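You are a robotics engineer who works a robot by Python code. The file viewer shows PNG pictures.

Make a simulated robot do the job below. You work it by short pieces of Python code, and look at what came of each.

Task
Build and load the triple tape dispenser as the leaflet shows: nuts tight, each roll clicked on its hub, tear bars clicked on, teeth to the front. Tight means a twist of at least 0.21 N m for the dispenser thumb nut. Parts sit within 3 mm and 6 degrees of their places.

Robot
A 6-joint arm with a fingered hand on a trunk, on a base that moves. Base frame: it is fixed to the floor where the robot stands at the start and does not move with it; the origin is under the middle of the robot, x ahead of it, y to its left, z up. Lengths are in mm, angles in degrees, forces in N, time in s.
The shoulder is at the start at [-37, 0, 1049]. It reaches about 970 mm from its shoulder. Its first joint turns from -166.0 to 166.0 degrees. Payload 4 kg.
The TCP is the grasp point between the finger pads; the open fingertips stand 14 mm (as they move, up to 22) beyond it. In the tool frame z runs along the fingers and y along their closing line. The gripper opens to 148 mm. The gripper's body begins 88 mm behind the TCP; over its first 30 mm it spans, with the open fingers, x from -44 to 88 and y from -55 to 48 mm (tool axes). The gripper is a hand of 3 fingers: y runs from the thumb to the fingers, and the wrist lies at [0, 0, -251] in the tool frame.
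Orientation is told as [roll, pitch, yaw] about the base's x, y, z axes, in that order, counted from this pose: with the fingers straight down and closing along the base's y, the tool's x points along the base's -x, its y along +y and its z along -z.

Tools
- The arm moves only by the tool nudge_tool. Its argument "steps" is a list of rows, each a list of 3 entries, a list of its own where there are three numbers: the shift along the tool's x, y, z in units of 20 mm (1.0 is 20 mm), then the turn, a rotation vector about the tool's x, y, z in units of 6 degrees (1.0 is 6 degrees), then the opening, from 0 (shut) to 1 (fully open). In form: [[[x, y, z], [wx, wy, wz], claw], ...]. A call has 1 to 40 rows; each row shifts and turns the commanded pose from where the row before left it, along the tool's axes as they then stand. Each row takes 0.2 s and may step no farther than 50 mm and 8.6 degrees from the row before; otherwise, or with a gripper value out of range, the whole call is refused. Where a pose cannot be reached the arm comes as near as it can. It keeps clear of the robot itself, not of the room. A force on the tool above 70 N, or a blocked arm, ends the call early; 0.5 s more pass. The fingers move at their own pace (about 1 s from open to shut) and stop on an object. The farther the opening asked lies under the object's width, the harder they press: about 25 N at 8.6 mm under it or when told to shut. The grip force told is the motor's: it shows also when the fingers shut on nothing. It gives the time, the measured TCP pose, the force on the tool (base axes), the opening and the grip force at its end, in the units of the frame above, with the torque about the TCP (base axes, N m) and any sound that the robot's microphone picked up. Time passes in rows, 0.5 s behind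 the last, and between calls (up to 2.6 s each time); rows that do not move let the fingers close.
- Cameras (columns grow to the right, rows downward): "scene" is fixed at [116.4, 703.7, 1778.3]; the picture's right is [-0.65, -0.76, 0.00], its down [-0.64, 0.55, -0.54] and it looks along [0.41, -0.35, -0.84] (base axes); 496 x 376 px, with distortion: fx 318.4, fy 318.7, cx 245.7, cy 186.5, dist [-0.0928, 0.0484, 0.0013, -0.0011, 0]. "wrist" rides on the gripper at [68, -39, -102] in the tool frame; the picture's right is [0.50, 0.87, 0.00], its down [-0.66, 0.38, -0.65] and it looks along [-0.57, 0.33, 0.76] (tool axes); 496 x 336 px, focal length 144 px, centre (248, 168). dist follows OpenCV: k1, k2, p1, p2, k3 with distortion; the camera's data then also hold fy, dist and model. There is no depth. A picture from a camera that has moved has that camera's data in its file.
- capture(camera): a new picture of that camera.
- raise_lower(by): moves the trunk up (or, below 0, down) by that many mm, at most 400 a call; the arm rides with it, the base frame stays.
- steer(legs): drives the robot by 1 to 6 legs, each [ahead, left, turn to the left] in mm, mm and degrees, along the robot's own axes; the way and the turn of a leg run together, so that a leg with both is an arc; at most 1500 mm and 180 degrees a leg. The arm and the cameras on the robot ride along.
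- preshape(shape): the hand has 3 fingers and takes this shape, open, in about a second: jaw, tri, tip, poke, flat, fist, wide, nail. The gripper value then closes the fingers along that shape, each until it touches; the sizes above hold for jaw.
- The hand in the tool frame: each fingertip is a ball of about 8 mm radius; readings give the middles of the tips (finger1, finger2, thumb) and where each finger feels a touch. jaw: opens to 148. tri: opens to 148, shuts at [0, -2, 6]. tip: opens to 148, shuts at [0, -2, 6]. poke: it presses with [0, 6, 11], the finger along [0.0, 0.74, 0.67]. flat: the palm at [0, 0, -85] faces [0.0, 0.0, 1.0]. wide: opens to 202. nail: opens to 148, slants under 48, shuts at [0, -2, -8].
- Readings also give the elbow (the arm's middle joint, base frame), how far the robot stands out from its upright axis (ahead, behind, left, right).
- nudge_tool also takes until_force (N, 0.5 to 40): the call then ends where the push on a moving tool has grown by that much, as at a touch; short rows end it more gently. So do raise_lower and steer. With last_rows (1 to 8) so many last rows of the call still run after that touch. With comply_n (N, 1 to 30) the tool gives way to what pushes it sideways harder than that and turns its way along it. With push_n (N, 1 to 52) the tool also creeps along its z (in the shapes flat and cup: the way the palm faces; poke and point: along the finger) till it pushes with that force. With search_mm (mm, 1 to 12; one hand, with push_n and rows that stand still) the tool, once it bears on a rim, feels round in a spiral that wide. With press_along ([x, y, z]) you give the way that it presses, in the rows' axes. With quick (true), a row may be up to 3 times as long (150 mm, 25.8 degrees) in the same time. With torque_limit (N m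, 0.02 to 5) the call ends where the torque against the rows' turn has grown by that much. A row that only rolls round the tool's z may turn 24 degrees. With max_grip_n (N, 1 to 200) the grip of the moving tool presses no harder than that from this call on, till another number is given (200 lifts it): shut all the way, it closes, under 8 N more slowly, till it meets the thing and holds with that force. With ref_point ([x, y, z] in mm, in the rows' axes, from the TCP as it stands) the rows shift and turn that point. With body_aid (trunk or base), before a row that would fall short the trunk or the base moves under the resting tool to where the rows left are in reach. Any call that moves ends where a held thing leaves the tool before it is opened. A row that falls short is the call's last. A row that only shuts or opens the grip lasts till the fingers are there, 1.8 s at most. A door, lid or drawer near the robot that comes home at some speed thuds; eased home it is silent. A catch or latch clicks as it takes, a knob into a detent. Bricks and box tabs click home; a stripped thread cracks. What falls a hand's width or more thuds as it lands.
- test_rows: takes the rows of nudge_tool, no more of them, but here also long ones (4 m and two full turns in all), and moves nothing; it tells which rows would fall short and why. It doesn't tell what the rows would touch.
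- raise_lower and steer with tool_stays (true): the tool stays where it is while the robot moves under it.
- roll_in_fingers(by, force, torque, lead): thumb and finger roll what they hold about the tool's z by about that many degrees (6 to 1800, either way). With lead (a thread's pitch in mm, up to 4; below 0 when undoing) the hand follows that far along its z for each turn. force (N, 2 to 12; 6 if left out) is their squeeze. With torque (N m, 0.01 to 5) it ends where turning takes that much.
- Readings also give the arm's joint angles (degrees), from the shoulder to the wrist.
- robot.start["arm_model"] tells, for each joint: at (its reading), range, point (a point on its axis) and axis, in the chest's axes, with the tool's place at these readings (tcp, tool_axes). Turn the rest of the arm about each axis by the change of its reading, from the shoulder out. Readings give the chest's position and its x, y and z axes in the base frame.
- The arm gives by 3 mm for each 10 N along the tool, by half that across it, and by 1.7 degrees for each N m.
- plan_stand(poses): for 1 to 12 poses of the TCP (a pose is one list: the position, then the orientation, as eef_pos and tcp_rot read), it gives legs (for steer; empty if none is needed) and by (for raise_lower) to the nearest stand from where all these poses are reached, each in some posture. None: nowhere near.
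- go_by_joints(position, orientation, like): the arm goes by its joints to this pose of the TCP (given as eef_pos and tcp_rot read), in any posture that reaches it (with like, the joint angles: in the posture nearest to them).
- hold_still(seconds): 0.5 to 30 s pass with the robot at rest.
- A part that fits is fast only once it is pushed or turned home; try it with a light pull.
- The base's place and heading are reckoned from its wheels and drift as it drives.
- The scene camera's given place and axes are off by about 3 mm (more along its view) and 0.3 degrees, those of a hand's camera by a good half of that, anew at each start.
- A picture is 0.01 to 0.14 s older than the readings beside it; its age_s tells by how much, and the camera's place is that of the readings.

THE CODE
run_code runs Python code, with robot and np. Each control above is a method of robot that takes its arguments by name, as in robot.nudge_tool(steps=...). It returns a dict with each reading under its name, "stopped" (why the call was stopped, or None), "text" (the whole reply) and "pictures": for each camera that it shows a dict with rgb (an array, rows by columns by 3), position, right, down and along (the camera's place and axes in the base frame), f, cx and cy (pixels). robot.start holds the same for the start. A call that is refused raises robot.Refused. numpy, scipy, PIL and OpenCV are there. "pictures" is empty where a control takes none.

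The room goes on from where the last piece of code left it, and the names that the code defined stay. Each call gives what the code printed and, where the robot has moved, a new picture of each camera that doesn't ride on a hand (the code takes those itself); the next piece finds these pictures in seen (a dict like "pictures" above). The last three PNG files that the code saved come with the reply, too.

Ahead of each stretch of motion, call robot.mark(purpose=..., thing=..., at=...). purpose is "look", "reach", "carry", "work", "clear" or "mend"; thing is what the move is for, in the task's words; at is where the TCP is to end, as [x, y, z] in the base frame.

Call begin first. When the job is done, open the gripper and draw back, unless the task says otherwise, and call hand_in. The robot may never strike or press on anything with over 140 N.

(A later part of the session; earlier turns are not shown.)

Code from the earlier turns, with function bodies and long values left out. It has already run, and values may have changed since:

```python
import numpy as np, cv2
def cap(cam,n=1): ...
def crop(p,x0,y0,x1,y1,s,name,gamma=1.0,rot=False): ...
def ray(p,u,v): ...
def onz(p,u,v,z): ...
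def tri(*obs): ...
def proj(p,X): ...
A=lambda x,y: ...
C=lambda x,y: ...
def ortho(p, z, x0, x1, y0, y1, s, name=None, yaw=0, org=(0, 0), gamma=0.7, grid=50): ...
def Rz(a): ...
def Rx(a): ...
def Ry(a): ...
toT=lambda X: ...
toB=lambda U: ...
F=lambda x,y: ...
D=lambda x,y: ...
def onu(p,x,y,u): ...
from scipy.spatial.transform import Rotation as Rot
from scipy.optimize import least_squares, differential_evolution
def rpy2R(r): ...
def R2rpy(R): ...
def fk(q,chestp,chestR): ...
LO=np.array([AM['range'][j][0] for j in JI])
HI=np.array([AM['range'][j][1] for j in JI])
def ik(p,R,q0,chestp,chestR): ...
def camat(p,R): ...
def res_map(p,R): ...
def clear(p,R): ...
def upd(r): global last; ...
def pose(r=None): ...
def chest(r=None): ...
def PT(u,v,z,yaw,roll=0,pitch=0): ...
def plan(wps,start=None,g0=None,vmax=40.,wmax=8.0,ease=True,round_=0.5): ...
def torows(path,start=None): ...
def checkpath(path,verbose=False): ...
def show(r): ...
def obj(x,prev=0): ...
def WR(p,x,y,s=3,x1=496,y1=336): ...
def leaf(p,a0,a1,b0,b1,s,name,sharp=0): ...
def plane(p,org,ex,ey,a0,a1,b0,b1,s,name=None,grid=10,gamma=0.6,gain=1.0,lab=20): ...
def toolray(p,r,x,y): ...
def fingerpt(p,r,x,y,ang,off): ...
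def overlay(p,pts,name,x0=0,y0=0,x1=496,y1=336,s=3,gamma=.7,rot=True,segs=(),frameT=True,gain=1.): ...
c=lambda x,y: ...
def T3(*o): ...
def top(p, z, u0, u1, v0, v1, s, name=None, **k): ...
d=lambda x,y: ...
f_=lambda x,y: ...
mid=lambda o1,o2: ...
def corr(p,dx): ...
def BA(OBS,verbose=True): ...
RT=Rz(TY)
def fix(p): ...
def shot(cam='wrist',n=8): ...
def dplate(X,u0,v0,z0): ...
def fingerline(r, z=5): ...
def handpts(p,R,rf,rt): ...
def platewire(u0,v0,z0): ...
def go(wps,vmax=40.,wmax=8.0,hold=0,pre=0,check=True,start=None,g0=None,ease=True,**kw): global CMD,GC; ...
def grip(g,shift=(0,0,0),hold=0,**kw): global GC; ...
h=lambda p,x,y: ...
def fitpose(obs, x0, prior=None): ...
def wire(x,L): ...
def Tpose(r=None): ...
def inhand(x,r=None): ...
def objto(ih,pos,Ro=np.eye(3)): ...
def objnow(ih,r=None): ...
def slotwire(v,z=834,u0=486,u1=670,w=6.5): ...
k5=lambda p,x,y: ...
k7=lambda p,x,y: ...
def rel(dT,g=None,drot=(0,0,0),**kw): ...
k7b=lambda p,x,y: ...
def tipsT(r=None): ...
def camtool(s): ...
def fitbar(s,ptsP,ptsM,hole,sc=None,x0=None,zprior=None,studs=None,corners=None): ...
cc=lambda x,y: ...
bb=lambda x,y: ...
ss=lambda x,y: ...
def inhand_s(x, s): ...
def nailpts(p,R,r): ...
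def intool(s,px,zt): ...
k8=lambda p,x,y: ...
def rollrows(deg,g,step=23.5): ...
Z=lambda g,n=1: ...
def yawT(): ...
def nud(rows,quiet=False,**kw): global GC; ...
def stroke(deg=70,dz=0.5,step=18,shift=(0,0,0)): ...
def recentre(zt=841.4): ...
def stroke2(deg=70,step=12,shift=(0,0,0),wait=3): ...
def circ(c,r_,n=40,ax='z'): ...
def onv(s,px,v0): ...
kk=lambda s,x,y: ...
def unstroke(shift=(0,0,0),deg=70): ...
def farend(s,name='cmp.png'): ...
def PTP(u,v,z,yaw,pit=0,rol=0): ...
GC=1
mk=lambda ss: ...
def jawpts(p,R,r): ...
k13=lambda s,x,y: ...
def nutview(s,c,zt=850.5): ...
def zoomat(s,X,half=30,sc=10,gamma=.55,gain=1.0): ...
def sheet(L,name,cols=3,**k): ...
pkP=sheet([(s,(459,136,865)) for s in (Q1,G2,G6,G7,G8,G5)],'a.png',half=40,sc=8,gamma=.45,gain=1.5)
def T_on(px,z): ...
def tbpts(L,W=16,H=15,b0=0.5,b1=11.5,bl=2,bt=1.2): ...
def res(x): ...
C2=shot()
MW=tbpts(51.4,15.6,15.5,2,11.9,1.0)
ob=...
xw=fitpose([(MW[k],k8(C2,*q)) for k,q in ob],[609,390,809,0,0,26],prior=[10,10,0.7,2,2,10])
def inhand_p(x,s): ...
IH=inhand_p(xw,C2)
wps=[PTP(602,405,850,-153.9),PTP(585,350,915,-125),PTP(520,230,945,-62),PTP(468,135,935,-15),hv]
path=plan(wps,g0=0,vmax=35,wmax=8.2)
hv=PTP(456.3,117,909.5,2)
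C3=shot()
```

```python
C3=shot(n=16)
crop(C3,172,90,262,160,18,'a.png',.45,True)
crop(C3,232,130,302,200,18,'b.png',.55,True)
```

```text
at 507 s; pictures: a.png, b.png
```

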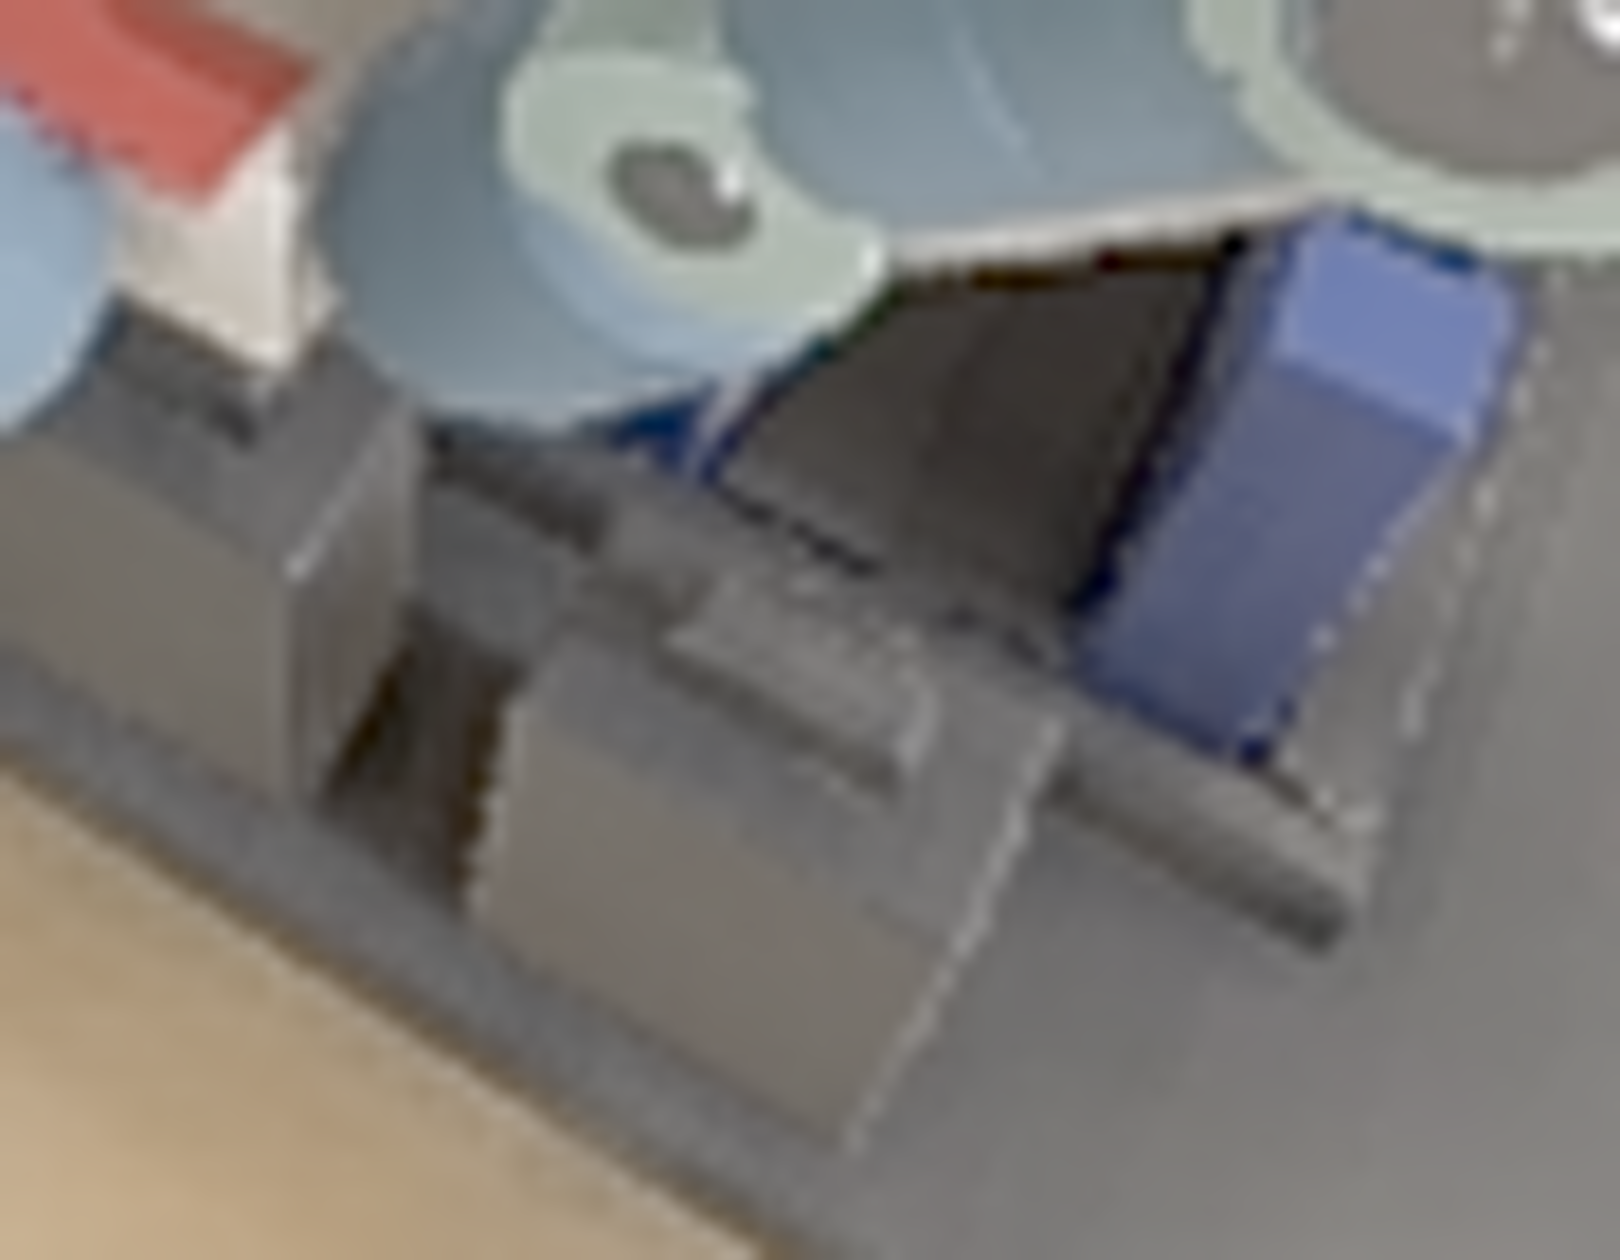

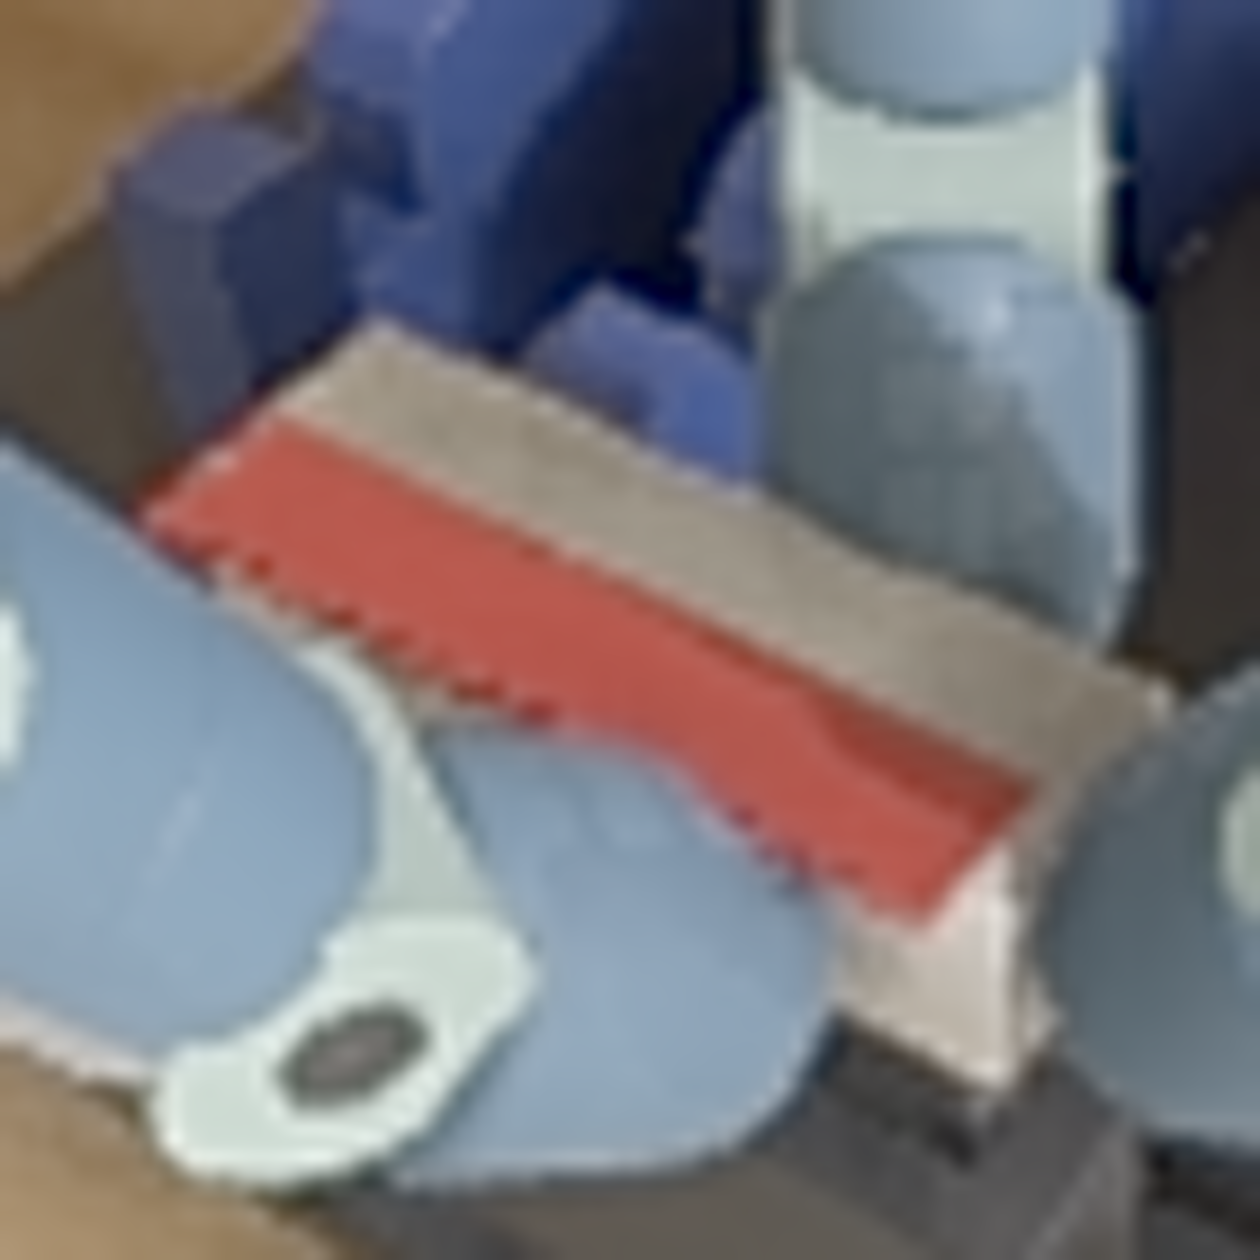

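```python
ka=lambda x,y: WR(C3,x,y,18,262,160); kb=lambda x,y: WR(C3,x,y,18,302,200)
def model(x):
    zt,uf,ub,hn,hw,zb,th,tw,tl=x
    R_,M_,L_=80.35,133.9,187.65
    return {'Rfl':(uf,R_+hn,zt),'Rfr':(uf,R_-hn,zt),'Rbr':(ub,R_-hn,zt),'Rbl':(ub,R_+hn,zt),'RflB':(uf,R_+hn,zb),'RfrB':(uf,R_-hn,zb),
     'Mfr':(uf,M_-hw,zt),'Mbr':(ub,M_-hw,zt),'Mfl':(uf,M_+hw,zt),'Mbl':(ub,M_+hw,zt),'MfrB':(uf,M_-hw,zb),
     'Lfl':(uf,L_+hn,zt),'Lfr':(uf,L_-hn,zt),'Lbr':(ub,L_-hn,zt),'Lbl':(ub,L_+hn,zt),
     'tfl':((uf+ub)/2-tw,R_+tl,zt+th),'tfr':((uf+ub)/2-tw,R_-tl,zt+th),'tbr':((uf+ub)/2+tw,R_-tl,zt+th),'tbl':((uf+ub)/2+tw,R_+tl,zt+th),
     'P1fl':(486.6,65.5,876),'P1fr':(486.6,53.5,876),'P1br':(496.6,53.5,876),'P1bl':(496.6,65.5,876),
     'P4fl':(486.6,214.7,876),'P4fr':(486.6,202.7,876),'P4br':(496.6,202.7,876),'P4bl':(496.6,214.7,876)}
oC=[('Rfl',ka(515,700)),('Rfr',ka(958,940)),('Rbr',ka(1062,722)),('RflB',ka(465,915)),('RfrB',ka(845,1150)),('tfl',ka(668,635)),('tfr',ka(903,755)),('tbr',ka(935,680)),('tbl',ka(725,570)),
    ('Mfr',ka(292,570)),('Mbr',ka(415,405)),('MfrB',ka(292,812)),('P1fl',ka(1268,352)),('P1fr',ka(1462,440)),('P1br',ka(1520,305)),('P1bl',ka(1325,210)),
    ('P4fl',kb(112,178)),('P4fr',kb(215,218)),('P4br',kb(305,150)),('P4bl',kb(200,110))]
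oQ=[('Mbr',pkP(232,305)),('Mbl',pkP(385,372)),('Mfl',pkP(405,338)),('Mfr',pkP(252,275)),('Lbr',pkP(442,395)),('Lbl',pkP(522,428)),('Lfl',pkP(545,400)),('P4fl',pkP(560,490)),('P4fr',pkP(515,462))]
oG=[('Rbr',pkP(680,880)),('Rbl',pkP(765,912)),('Rfl',pkP(805,885)),('Lbr',pkP(1128,1055)),('Lfr',pkP(1150,1030))]
cen=np.array([470,134,865.])
def res(x):
    M=model(x[:9]); out=[]
    for obs,y in ((oC,x[9:13]),(oQ,x[13:17]),(oG,x[17:21])):
        for k,(s,px,py) in obs:
            X=cen+Rz(y[3])@(np.array(M[k])-cen)+y[:3]; out+=list(proj(s,toB(X[None]))[0]-[px,py])
    out+=list(x[9:12]*0.3/2)+[x[12]*.3]+list((x[13:16]-[.8,2.9,0])*0.3/1.2)+[x[16]*.6]+list((x[17:20]-[.8,2.9,0])*0.3/1.2)+[x[20]*.6]+[(x[5]-826)*.3/2]
    return out
o=least_squares(res,[862,451,464,11.5,24,826,4,2.5,7]+[0]*12); print(o.x[:9].round(1),o.x[9:].round(1)); print(np.round(o.fun,1))
PM=o.x[:9]; offC=o.x[9:13]
ob=[('Tb-',(378,318)),('Tb+',(1172,695)),('Bf+',(1003,1093)),('Rb-',(270,415)),('Rb+',(1038,785)),('Rf+',(920,932)),('Rf-',(140,522)),('Tf+',(1012,855))]
Pc,Rc=camtool(C3); x0=np.r_[Pc+Rc@IH[0],np.degrees(Rot.from_matrix(Rc@IH[1]).as_rotvec())]
def fitobj(obs,pos0,R0_,sp=(3,3,1.0),sr=(3,3,5)):
    def res(x):
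        R=Rot.from_rotvec(np.radians(x[3:])).as_matrix()@R0_
        o=np.concatenate([proj(p,toB(pos0+x[:3]+R@np.array(m,float)))[0]-[u,v] for m,(p,u,v) in obs])
        return np.r_[o,x*0.3/np.r_[sp,sr]]
    s=least_squares(res,np.zeros(6)); sd=np.sqrt(np.diag(np.linalg.inv(s.jac.T@s.jac)))*0.3
    R=Rot.from_rotvec(np.radians(s.x[3:])).as_matrix()@R0_
    print('pos',(pos0+s.x[:3]).round(2),'rpy',Rot.from_matrix(R).as_euler('xyz',degrees=True).round(1),'sd',sd.round(1),'rms',np.sqrt(np.mean(s.fun**2)).round(2))
    return pos0+s.x[:3],R
pos,Ro=fitobj([(MW[k],kb(*q)) for k,q in ob],Pc+Rc@(IH[0]+[0,0,.7]),Rc@IH[1]); print(Pc)
```

```text
[862.6 450.7 464.2  13.   25.  824.8   7.9   2.5   6.6] [ 0.2 -1.2 -0.7 -0.2  0.3  1.6 -1.5  0.3  1.7  2.7 -0.2 -0.3]
[-0.7  0.2  0.3 -0.2  1.  -0.9 -1.1 -0.6  0.5  0.4 -0.6 -0.   0.2 -0.2
 -0.  -0.1  0.4  0.3 -0.4  0.3  0.2  0.6  0.   0.4  0.2  0.6 -0.7 -0.
 -0.1 -0.2  0.4 -0.4  0.4  0.3 -0.2 -0.5 -0.1 -0.3  0.4  0.3  0.8  0.1
  0.   0.1 -0.4 -0.1  0.  -0.   0.4  0.2 -1.2 -0.6 -1.   0.4  0.4  0.5
  0.8 -0.4  0.9  0.3 -0.6 -0.5 -0.7 -0.5  0.9 -0.3 -0.6  1.   0.  -0.2
 -0.1 -0.1 -0.1 -0.3 -0.4  0.2  0.2 -0.1 -0.  -0.2 -0.2]
pos [454.7 132.8 890.6] rpy [  2.3  -4.  179.3] sd [0.4 0.4 0.6 0.6 0.8 0.4] rms 0.58
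[454.8 115.7 905.9]
at 507 s; pictures: none, as the robot has not moved
```

```python
def place_pose(s,pos,Ro,tpos,tR,frac=1.0):
    """commanded pose (reading frame) that brings the object seen at pos,Ro in picture s to tpos,tR"""
    Pc,Rc=camtool(s); Pr,Rr=Tpose(s['r'])
    dR=Rot.from_rotvec(frac*Rot.from_matrix(tR@Ro.T).as_rotvec()).as_matrix()
    Pn=np.array(tpos,float)+dR@(Pc-pos)
    return toB(Pr+(Pn-Pc)),RT@dR@Rr
tR=Rz(179.8)
wps=[place_pose(C3,pos,Ro,[457.65,132.7,z_],tR,0.7) for z_ in (876,860)]
for w_ in wps: print(toT(w_[0]),R2rpy(RT.T@w_[1]))
path=plan(wps,g0=0,vmax=5); checkpath(path,True); print(robot.test_rows(steps=torows(path))['text'])
```

```text
[457.1 115.9 891.7] [ 1.7 -3.1  1.9]
[457.1 115.9 875.7] [ 1.7 -3.1  1.9]
[455.4 116.2 904.4] [  29.1   20.5  141.4   13.8   13.7 -136.7] 0.0
[456.3 116.  900. ] [  29.7   21.2  141.6   19.2   12.6 -142.7] 0.0
[456.9 115.9 895.5] [  30.3   22.   141.8   25.6   11.6 -149.7] 0.0
[457.1 115.9 891.1] [  30.8   22.9  142.    32.5   10.8 -157.2] 0.0
[457.1 115.9 886.7] [  30.8   23.7  142.    34.9   10.1 -159.6] 0.0
[457.1 115.9 882.2] [  30.7   24.6  141.9   37.6    9.5 -162.3] 0.0
[457.1 115.9 877.7] [  30.7   25.4  141.9   40.7    8.9 -165.3] 0.0
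[457.1 115.9 875.7] [  30.7   25.8  141.8   42.2    8.6 -166.9] 0.0
rows 8 ik err 0.0 qmin [  29.1   20.5  141.4   13.8    8.6 -166.9] qmax [  30.8   25.8  142.    42.2   13.7 -136.7]
every row is in reach
fingertips at the last pose, as now bent (base frame): [[405.0, 221.0, 870.0], [430.0, 228.0, 871.0], [423.0, 203.0, 871.0]]
at 507 s; pictures: scene
```

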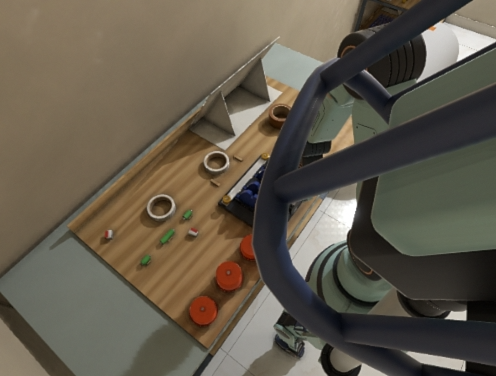

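```python
r=go([place_pose(C3,pos,Ro,[457.65,132.7,875],tR,0.55)],vmax=4,wmax=1,hold=1)
C4=shot(n=16); crop(C4,172,90,262,160,18,'a.png',.45,True)
```

```text
rows 6 ik err 0.0 qmin [  29.    20.3  141.4   12.6   10.8 -152.4] qmax [  30.3   23.   141.8   28.2   13.9 -135.4]
t 508.5 T: [456.8 116.5 891.4] rpyT [ 1.7 -2.1  1.8] F [ 0.2 -0.  -0.5] M [0.03, -0.04, 0.01] w 18.4 ff 20.4 q [30.5, 23.0, 0.0, 141.7, 26.9, 11.3, -151.2]
    fingertips: [[12.6, 7.8, 4.4], [-12.4, 7.9, 5.0], [0.2, -13.8, 4.1]]
    touch: [[7.3, 7.8, 4.5], [-8.2, 7.6, 4.6], [0.4, -9.1, 4.7]]
    joints allow a turn about the tool's z of: [330.0, -20.0]
    stops so far: 1
at 509 s; pictures: scene, a.png
```

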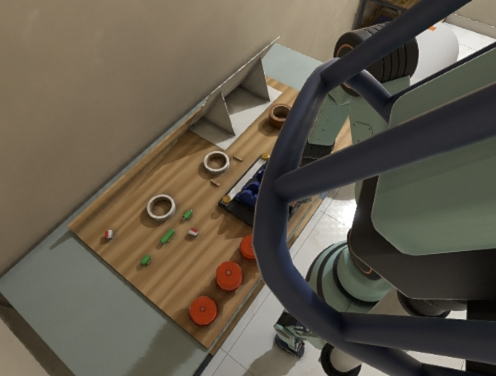

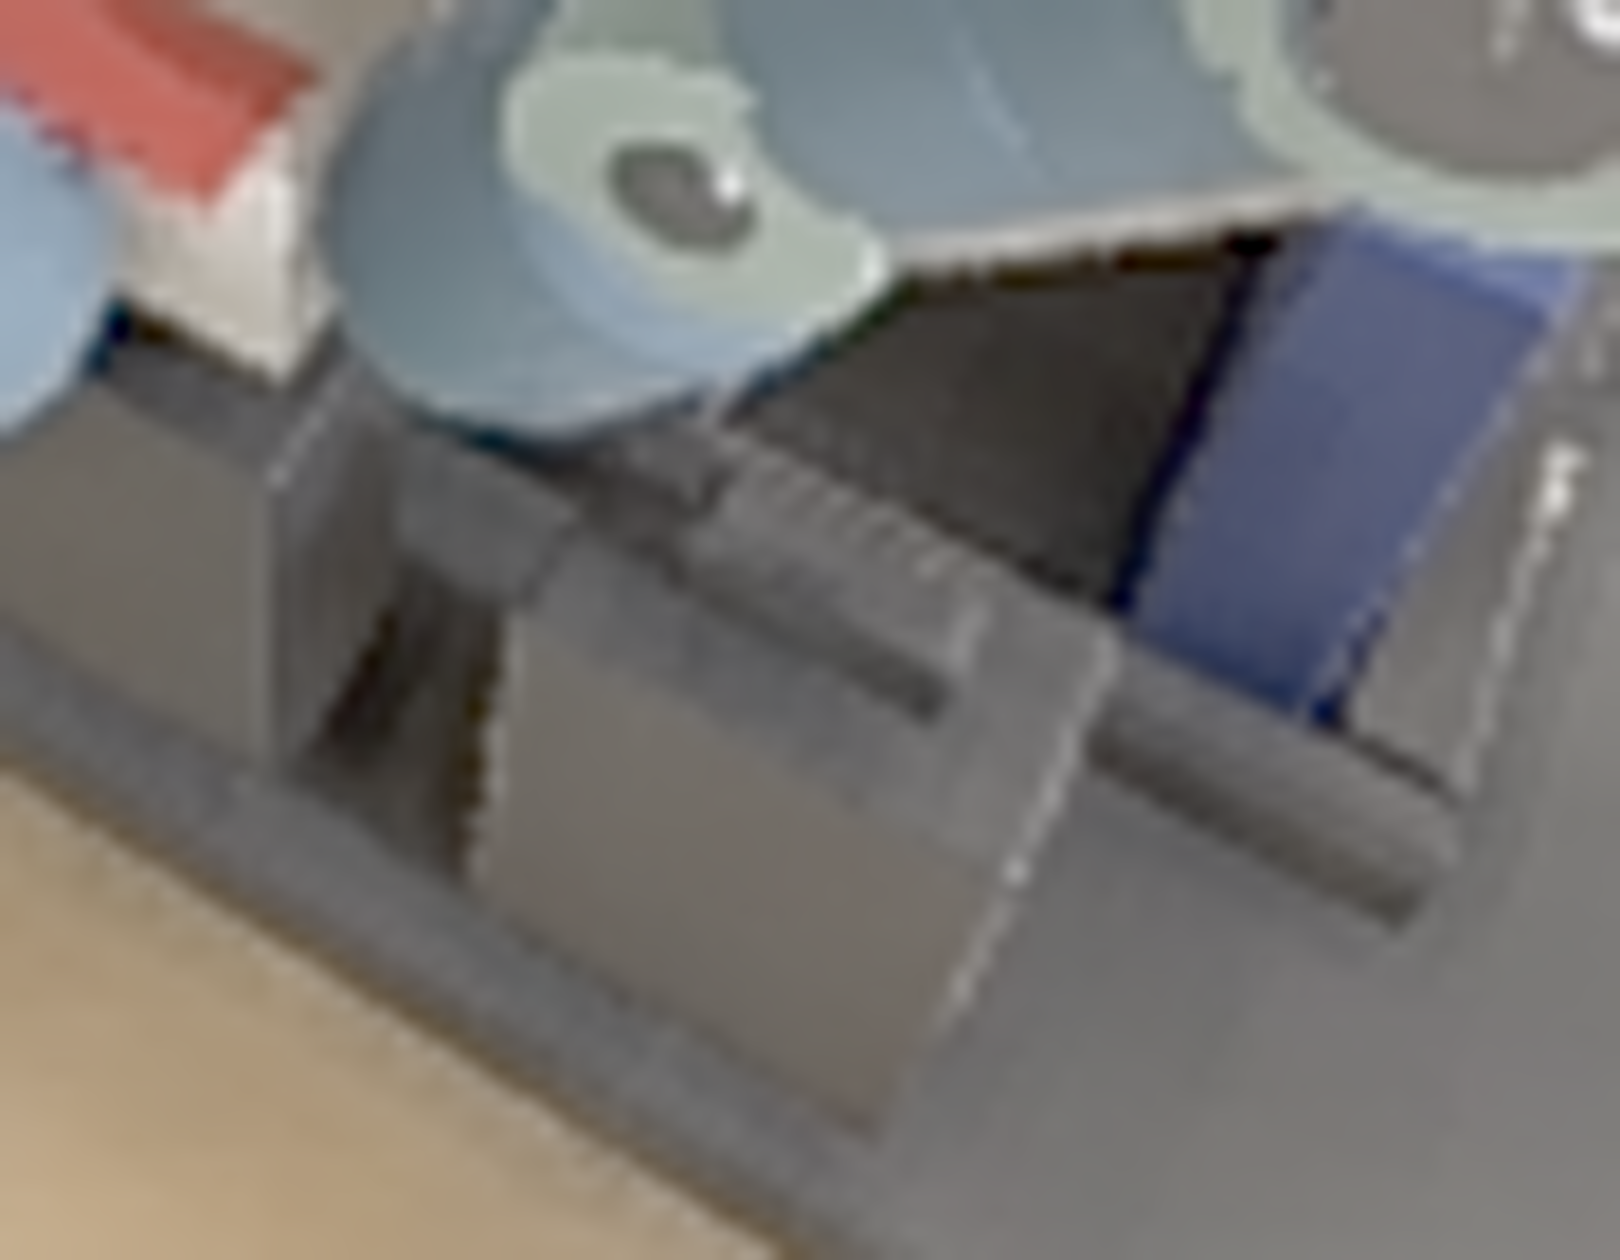

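```python
ka=lambda x,y: WR(C4,x,y,18,262,160)
M=model(PM)
ob=[('Rfl',ka(522,605)),('Rfr',ka(1018,868)),('Rbr',ka(1115,640)),('RflB',ka(468,885)),('RfrB',ka(875,1135)),('tfl',ka(688,535)),('tfr',ka(955,665)),('Mfr',ka(275,480)),('MfrB',ka(272,770)),('P1fr',ka(1552,318))]
MC=lambda k: np.array(M[k])-[457.45,133.9,862.6]
pp,Rp_=fitobj([(MC(k),q) for k,q in ob],np.array([457.65,132.7,862.]),Rz(-.2),sp=(2,2,1),sr=(.3,.3,.3))
Pc3,Rc3=camtool(C3); Pc,Rc=camtool(C4); pos4=Pc+Rc@Rc3.T@(pos-Pc3); print(pos4,Rot.from_matrix(Rc@Rc3.T@Ro).as_euler('xyz',degrees=True))
```

```text
pos [457.4 132.2 862.4] rpy [0.3 0.1 0.3] sd [0.3 0.1 0.5 0.2 0.2 0.2] rms 0.45
[457.1 131.8 875.5] [  0.8  -2.1 179.6]
at 509 s; pictures: none, as the robot has not moved
```

```python
r=go([rel([0.2,0.3,-16])],vmax=2.5,until_force=6)
C5=shot(); crop(C5,200,100,302,200,12,'a.png',.5,True)
```

```text
rows 8 ik err 0.0 qmin [  30.1   23.2  141.3   27.3    9.1 -158.7] qmax [  30.3   25.9  141.5   34.7   11.3 -151.4]
t 510.7 T: [456.2 118.  878.1] rpyT [ 1.5 -2.2  1.8] F [0.1 1.2 2.3] M [0.02, -0.07, -0.02] w 18.3 ff 20.2 q [30.2, 25.5, 0.0, 141.5, 33.7, 9.2, -157.8]
    fingertips: [[12.6, 7.8, 4.4], [-12.4, 7.9, 5.0], [0.2, -13.8, 4.1]]
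    touch: [[7.8, 8.7, 5.3], [-8.4, 8.6, 5.4], [-0.3, -9.7, 3.7]]
    joints allow a turn about the tool's z of: [330.0, -10.0]
    heard: snap
    stops so far: 1
    stopped in row 8: the force on the tool changed by as much as was asked; the commanded pose now lies on the row's line, as far along as the tool got
at 511 s; pictures: scene, a.png
```

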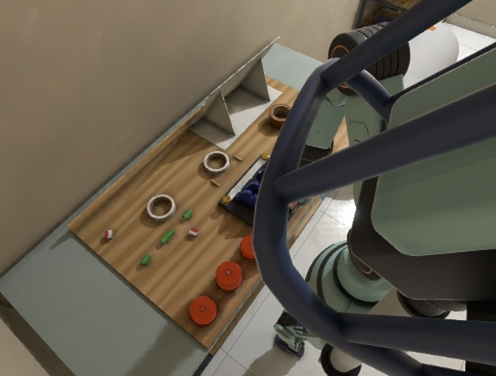

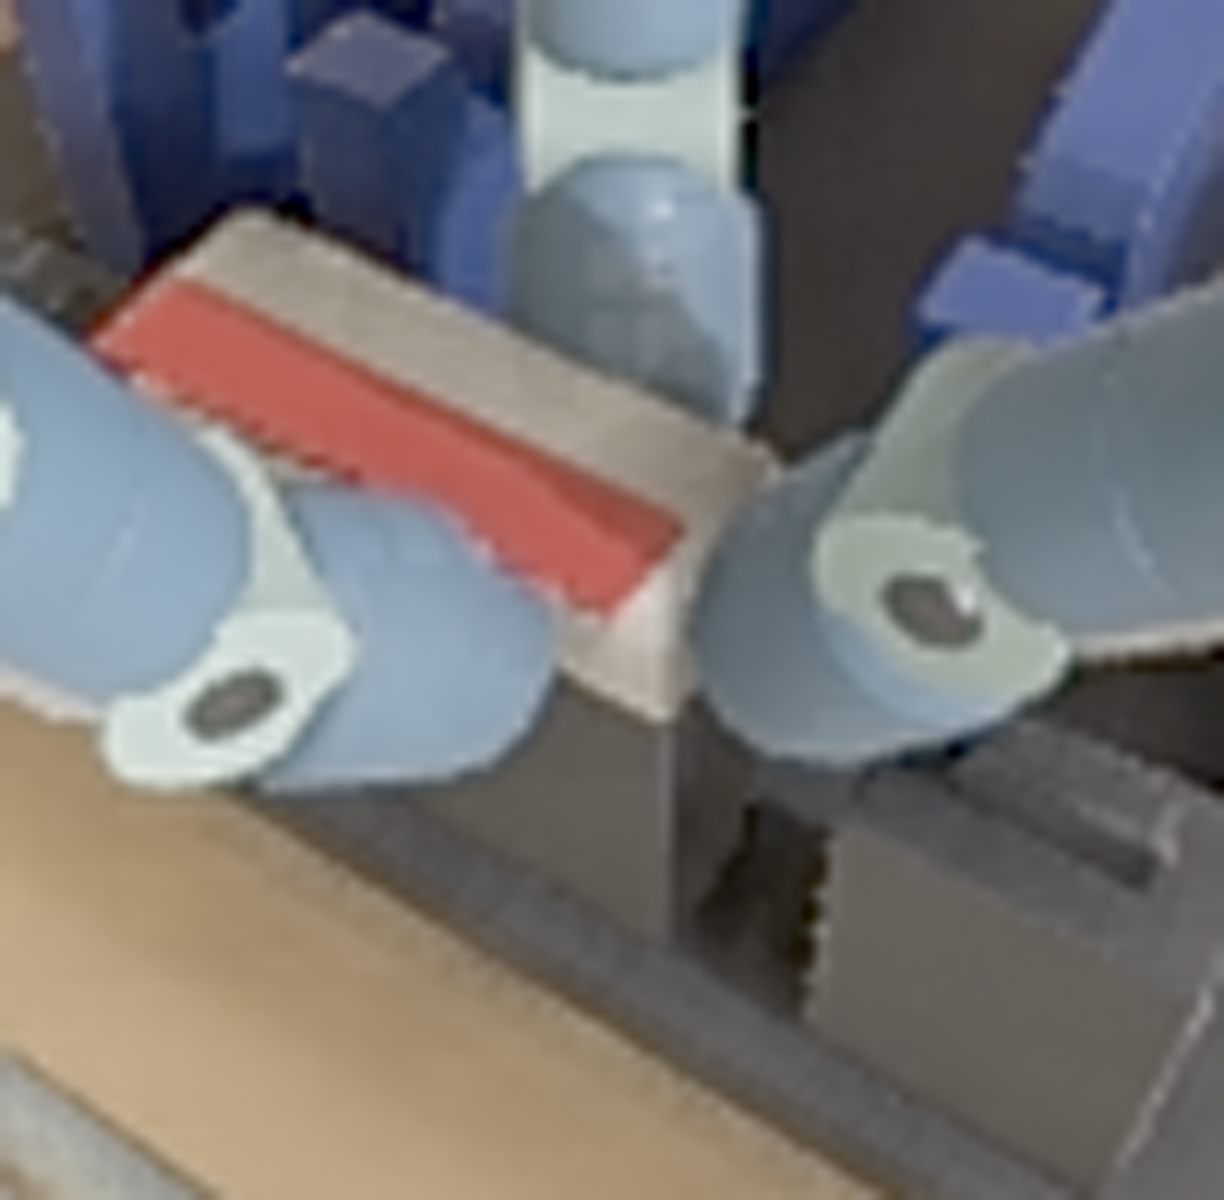

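```python
robot.mark(purpose='work',thing='wide tear bar: light pull to check the click',at=toB(Tpose()[0]).tolist())
def pull(dz=4,f=4.5,step=0.7):
    p,R=pose(); d_=(R.T@np.array([0,0,step])/20).tolist()
    return nud([[d_,[0,0,0],GC]]*int(round(dz/step)),until_force=f)
r=pull(4.2,4.5)
C6=shot(); crop(C6,200,100,302,200,12,'a.png',.5,True)
```

```text
t 512.2 T: [456.4 117.8 878.4] rpyT [ 1.7 -2.1  1.8] F [-0.5  0.5 -1.5] M [-0.03, -0.04, 0.0] w 18.0 ff 20.4 q [30.2, 25.4, 0.0, 141.5, 33.3, 9.3, -157.4]
    fingertips: [[12.6, 7.8, 4.4], [-12.4, 7.9, 5.0], [0.2, -13.8, 4.1]]
    touch: [[9.0, 8.4, 4.8], [-8.1, 8.1, 5.2], [0.1, -8.0, 4.4]]
    joints allow a turn about the tool's z of: [330.0, -10.0]
    stops so far: 1
    stopped in row 5: the force on the tool changed by as much as was asked; the commanded pose now lies on the row's line, as far along as the tool got
at 512 s; pictures: scene, a.png
```

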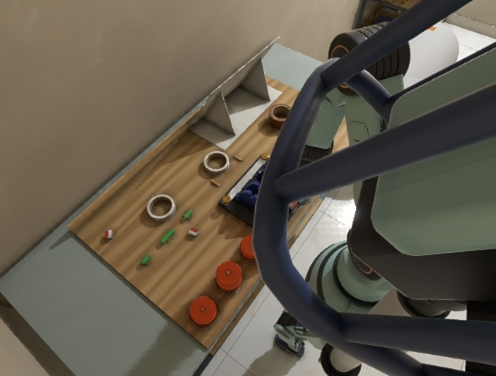

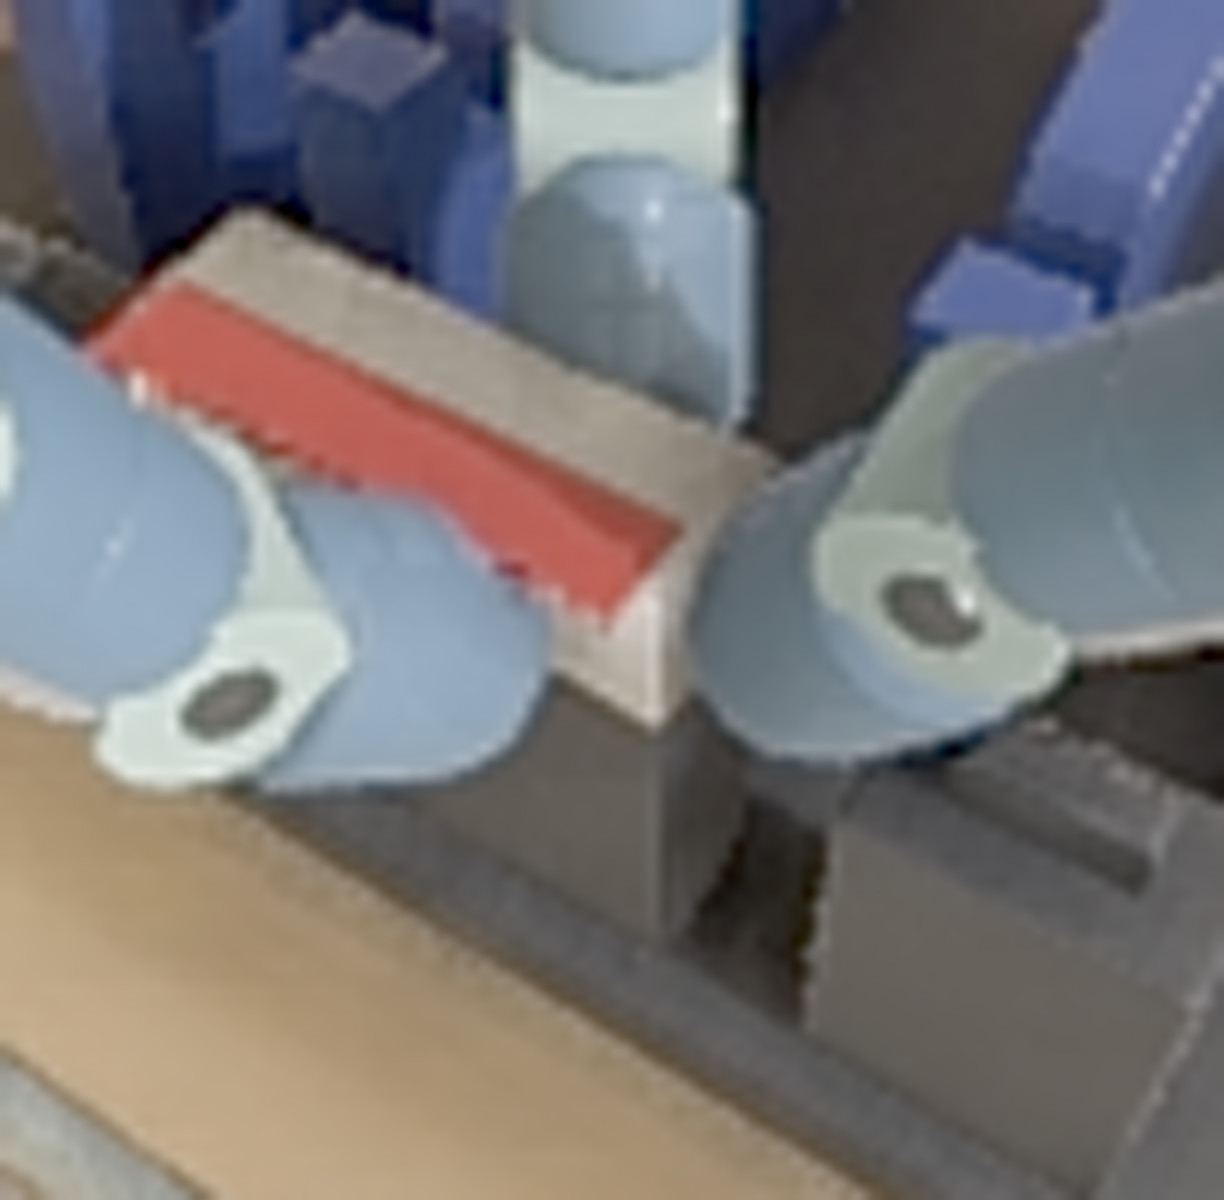

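```python
print(LO,HI)
cp,cR=chest(); q=np.array([18,20,140,0,15,70.])
for pit in (-2,0,2,3):
    for z_ in (878,905):
        print(pit,z_,ik(*PTP(457.6,191.5,z_,-180,pit),q,cp,cR))
for th in (9,10,11,12):
    a_=np.radians(23); R=Rot.from_rotvec(-np.radians(th)*np.array([-np.sin(a_),np.cos(a_),0])).as_matrix()@rpy2R([0,0,-135])
    print(th,R[:,2].round(2),ik(toB([890,581,828]),RT@R,np.array([-23,80,25,0,55,70.]),cp,cR))
print(robot.plan_stand(poses=[list(map(float,np.r_[p,R2rpy(R)])) for p,R in [PT(890,581,827,-135)]])['text'])
```

```text
[-164.  -84.    2. -164. -115. -172.] [164. 118. 147. 164. 115. 172.]
-2 878 (array([ 15.5,  23.4, 147. ,  33.1,   3.7,  39. ]), np.float64(1.5486523480608703))
-2 905 (array([ 15.6,  17.8, 147. ,  12.8,   9.1,  59.2]), np.float64(2.545614620113806))
0 878 (array([ 14.9,  23.6, 146. ,  13.8,   5.6,  58.8]), np.float64(1.7712372651618625e-11))
0 905 (array([ 15.1,  18.1, 146.3,   7.2,  10.8,  65.4]), np.float64(2.61979363718207e-13))
2 878 (array([ 14.4,  24. , 144.6,   4.8,   8.4,  68.3]), np.float64(5.893546995878094e-13))
2 905 (array([ 14.6,  18.6, 144.8,   3. ,  13.5,  70. ]), np.float64(5.606783523055634e-12))
3 878 (array([ 14.2,  24.2, 143.8,   2.3,   9.8,  71. ]), np.float64(1.7325090082098118e-13))
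3 905 (array([ 14.3,  18.9, 144.1,   1.6,  14.9,  71.6]), np.float64(2.8130890114035855e-13))
9 [ 0.1  0.1 -1. ] (array([-25.8,  86.2,  12.1,  -2.4,  67.2,  68.7]), np.float64(4.211206135123822))
10 [ 0.2  0.1 -1. ] (array([-25.8,  86.2,  12.1,  -2.4,  66.8,  68.7]), np.float64(1.5295538391232835))
11 [ 0.2  0.1 -1. ] (array([-25.8,  82.4,  20.1,  -2.5,  61.8,  68.9]), np.float64(6.201910713273802e-13))
12 [ 0.2  0.1 -1. ] (array([-25.8,  79.3,  26.8,  -2.6,  57.3,  69.1]), np.float64(4.263215992093602e-13))
legs: None
by: None
at 512 s; pictures: scene
```

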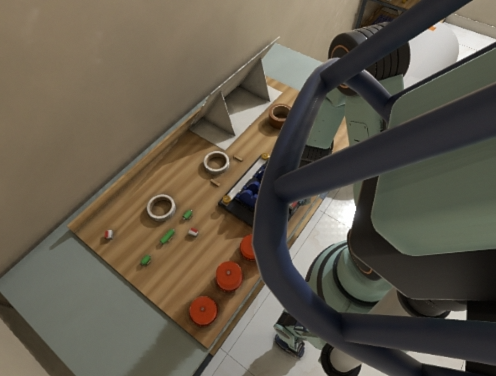

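```python
robot.mark(purpose='clear',thing='wide tear bar',at=toB([458,118,905]).tolist())
r=grip(28/148,hold=1)
assert 'touch' not in r['text']
robot.mark(purpose='reach',thing='narrow tear bar',at=toB([668,402.6,826.5]).tolist())
r=go([PTP(457.5,118,900,1,-1),PTP(475,140,935,-8)+(34/148,),PTP(560,270,945,-42)+(38/148,),PTP(655,388,900,-72),PTP(668,402.6,852,-78)],vmax=40,hold=1)
D1=shot(); crop(D1,200,100,300,180,14,'w.png',.8,True)
```

```text
t 513.5 T: [456.3 117.8 878.6] rpyT [ 1.7 -2.1  1.8] F [-0.3  0.5  0.9] M [-0.02, -0.01, -0.04] w 28.3 ff 0.0 q [30.3, 25.4, 0.0, 141.5, 32.9, 9.4, -157.1]
    mean force: [-0.45, 0.28, -0.25]
    fingertips: [[17.8, 11.3, 5.4], [-17.1, 11.0, 5.8], [0.5, -21.1, 4.9]]
    touch: [-, -, [4.1, -23.4, 14.0]]
    joints allow a turn about the tool's z of: [330.0, -10.0]
    stops so far: 1
Traceback (most recent call last):
  File "code140", line 4, in <module>
    assert 'touch' not in r['text']
           ^^^^^^^^^^^^^^^^^^^^^^^^
AssertionError
at 514 s; pictures: scene
```

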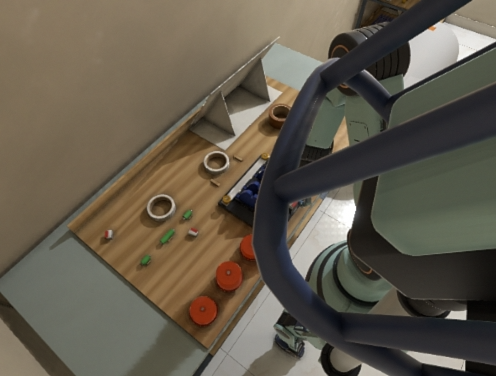

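```python
robot.mark(purpose='reach',thing='narrow tear bar',at=toB([668,402.6,826.5]).tolist())
r=go([PTP(457,118,900,1,-1),PTP(475,140,935,-8)+(34/148,),PTP(560,270,945,-42)+(38/148,),PTP(655,388,900,-72),PTP(668,402.6,852,-78)],vmax=40,hold=1)
D1=shot(); crop(D1,200,100,300,180,14,'w.png',.8,True)
```

```text
rows 13 ik err 0.0 qmin [ -17.1   15.   105.    -3.2   12.  -136.6] qmax [ 28.5  41.7 141.8  14.9  31.8   5.3]
t 516.6 T: [668.1 401.9 850.4] rpyT [  0.1  -0.1 -77.8] F [-0.3  0.4  0.2] M [0.02, -0.04, -0.01] w 37.2 ff 0.1 q [-17.0, 41.6, 0.0, 105.3, -3.5, 28.1, 5.3]
    fingertips: [[22.8, 13.2, 6.7], [-22.5, 12.7, 6.5], [0.2, -27.5, 6.9]]
    joints allow a turn about the tool's z of: [160.0, -170.0]
    stops so far: 1
at 517 s; pictures: scene, w.png
```

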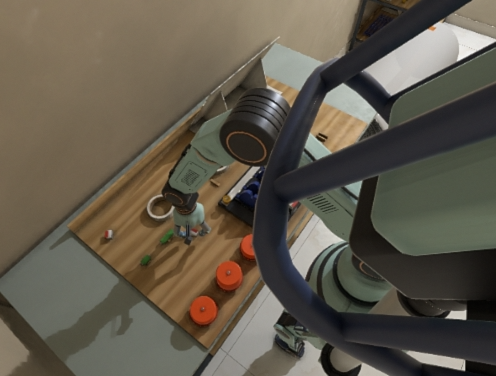

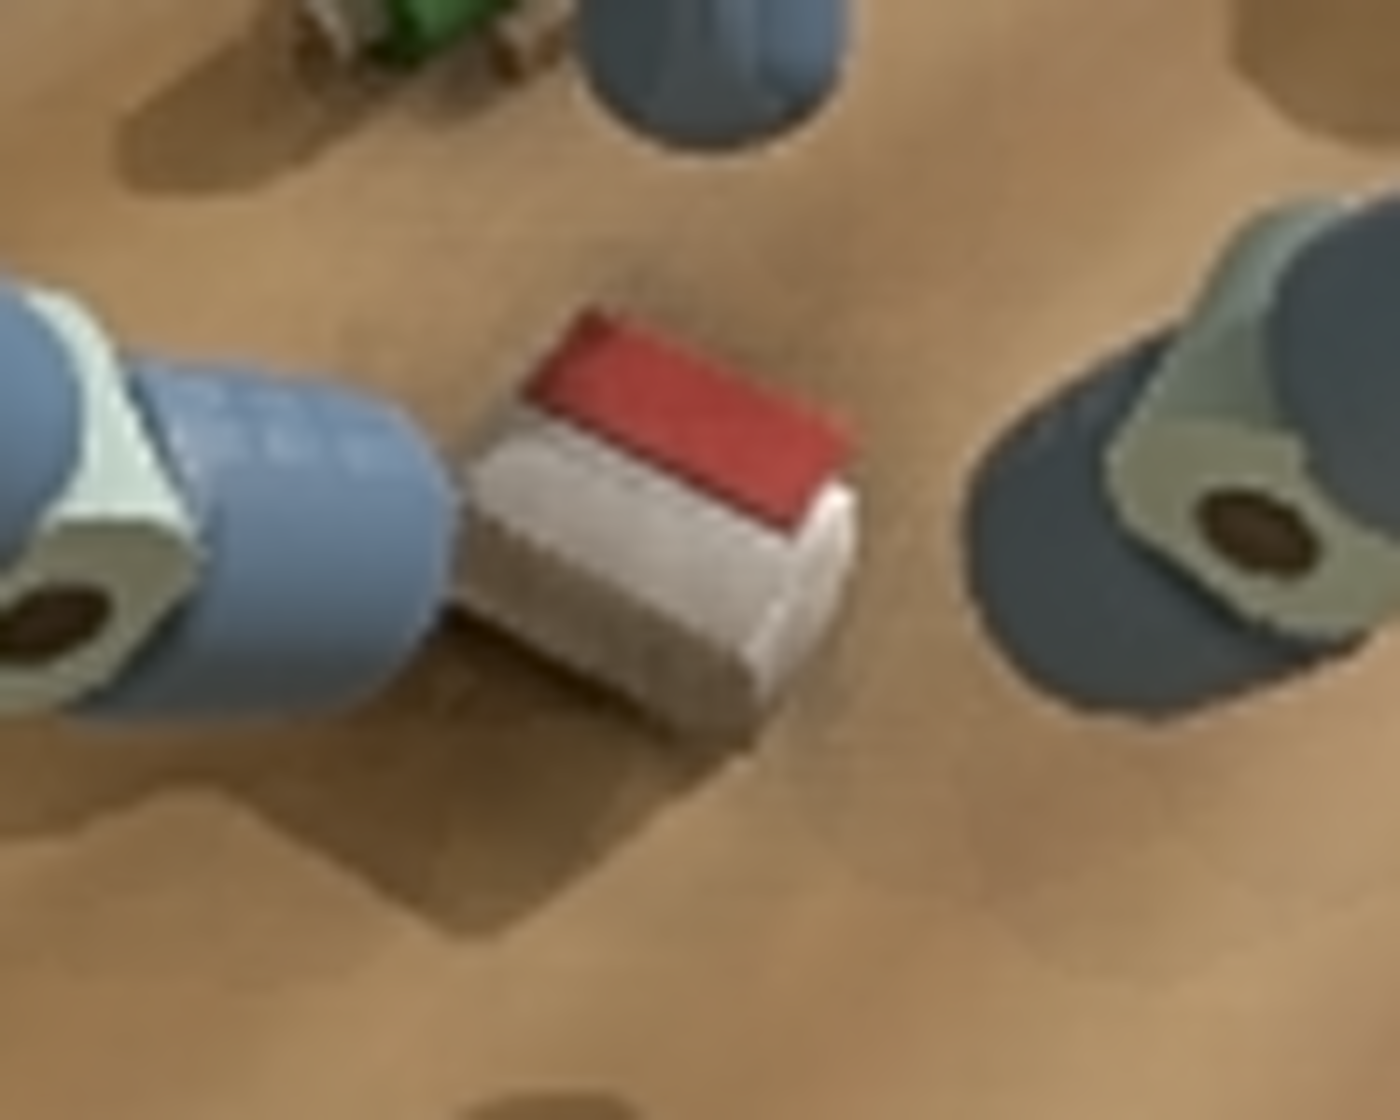

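```python
k14=lambda s,x,y: WR(s,x,y,14,300,180)
ob=[('Tb-',(752,660)),('Bb-',(742,755)),('Tf-',(848,490)),('Rb-',(792,532)),('Rf-',(858,437)),('Rb+',(518,393)),('Rf+',(595,305)),('Bf-',(848,578))]
def res(x):
    M=tbpts(*x[3:9],1.0); out=[]
    for k,q in ob:
        s,px,py=k14(D1,*q); X=np.array([x[0],x[1],809])+Rz(x[2])@np.array(M[k]); out+=list(proj(s,toB(X[None]))[0]-[px,py])
    return out+[(x[3]-27.4)*.3,(x[4]-15.6)*.3,(x[5]-15.5)*.3]
o=least_squares(res,[672,403,-78,27,15.6,15.5,2,11.9,1.5]); print(o.x.round(1),np.round(o.fun,1),camtool(D1)[0])
MN=tbpts(*o.x[3:9],1.0)
c_=o.x[:2]+(Tpose()[0]-camtool(D1)[0])[:2]; a_=o.x[2]
g_=c_-4*np.array([-np.sin(np.radians(a_)),np.cos(np.radians(a_))]); print(g_)
if abs(a_+78)<5 and np.linalg.norm(g_-[668,402])<5:
    r=go([PTP(*g_,836,a_),PTP(*g_,826.8,a_)],vmax=12)
    r=grip(0,hold=5,max_grip_n=20)
    D2=shot(); crop(D2,200,100,300,180,14,'w.png',.8,True)
```

```text
[671.5 401.5 -78.   27.4  16.2  14.3   1.9  11.8   1.8] [ 0.5  0.  -0.1  0.3 -0.5  0.2 -0.1 -0.1  0.   0.2 -0.2 -0.1  0.3 -0.
  0.1 -0.5  0.   0.2 -0.4] [666.2 400.3 850.5]
[669.5 402.3]
rows 3 ik err 0.0 qmin [-17.1  42.7 103.9  -3.4  26.3   5.3] qmax [-17.   45.  104.6  -3.3  27.8   5.4]
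t 517.7 T: [670.9 401.2 827.2] rpyT [  0.2  -0.1 -77.7] F [-0.7  0.5 -1.3] M [-0.01, -0.01, -0.04] w 37.2 ff 0.1 q [-16.9, 44.7, 0.0, 104.3, -3.7, 26.0, 5.4]
    fingertips: [[22.8, 13.2, 6.7], [-22.5, 12.7, 6.5], [0.2, -27.5, 6.9]]
    joints allow a turn about the tool's z of: [160.0, -180.0]
    stops so far: 1
t 519.8 T: [670.8 401.2 827. ] rpyT [  0.2  -0.1 -77.7] F [ 0.7 -0.1 -0.4] M [0.02, -0.01, 0.0] w 14.1 ff 13.9 q [-16.9, 44.7, 0.0, 104.3, -3.7, 25.9, 5.4]
    mean force: [0.0, -0.03, -0.18]
    fingertips: [[13.5, 6.7, 5.0], [-13.5, 8.5, 5.7], [-0.7, -11.9, 5.0]]
    touch: [[7.3, 6.3, 5.8], [-9.0, 8.6, 5.1], [0.0, -6.4, 4.8]]
    joints allow a turn about the tool's z of: [160.0, -180.0]
    stops so far: 1
at 520 s; pictures: scene, w.png
```

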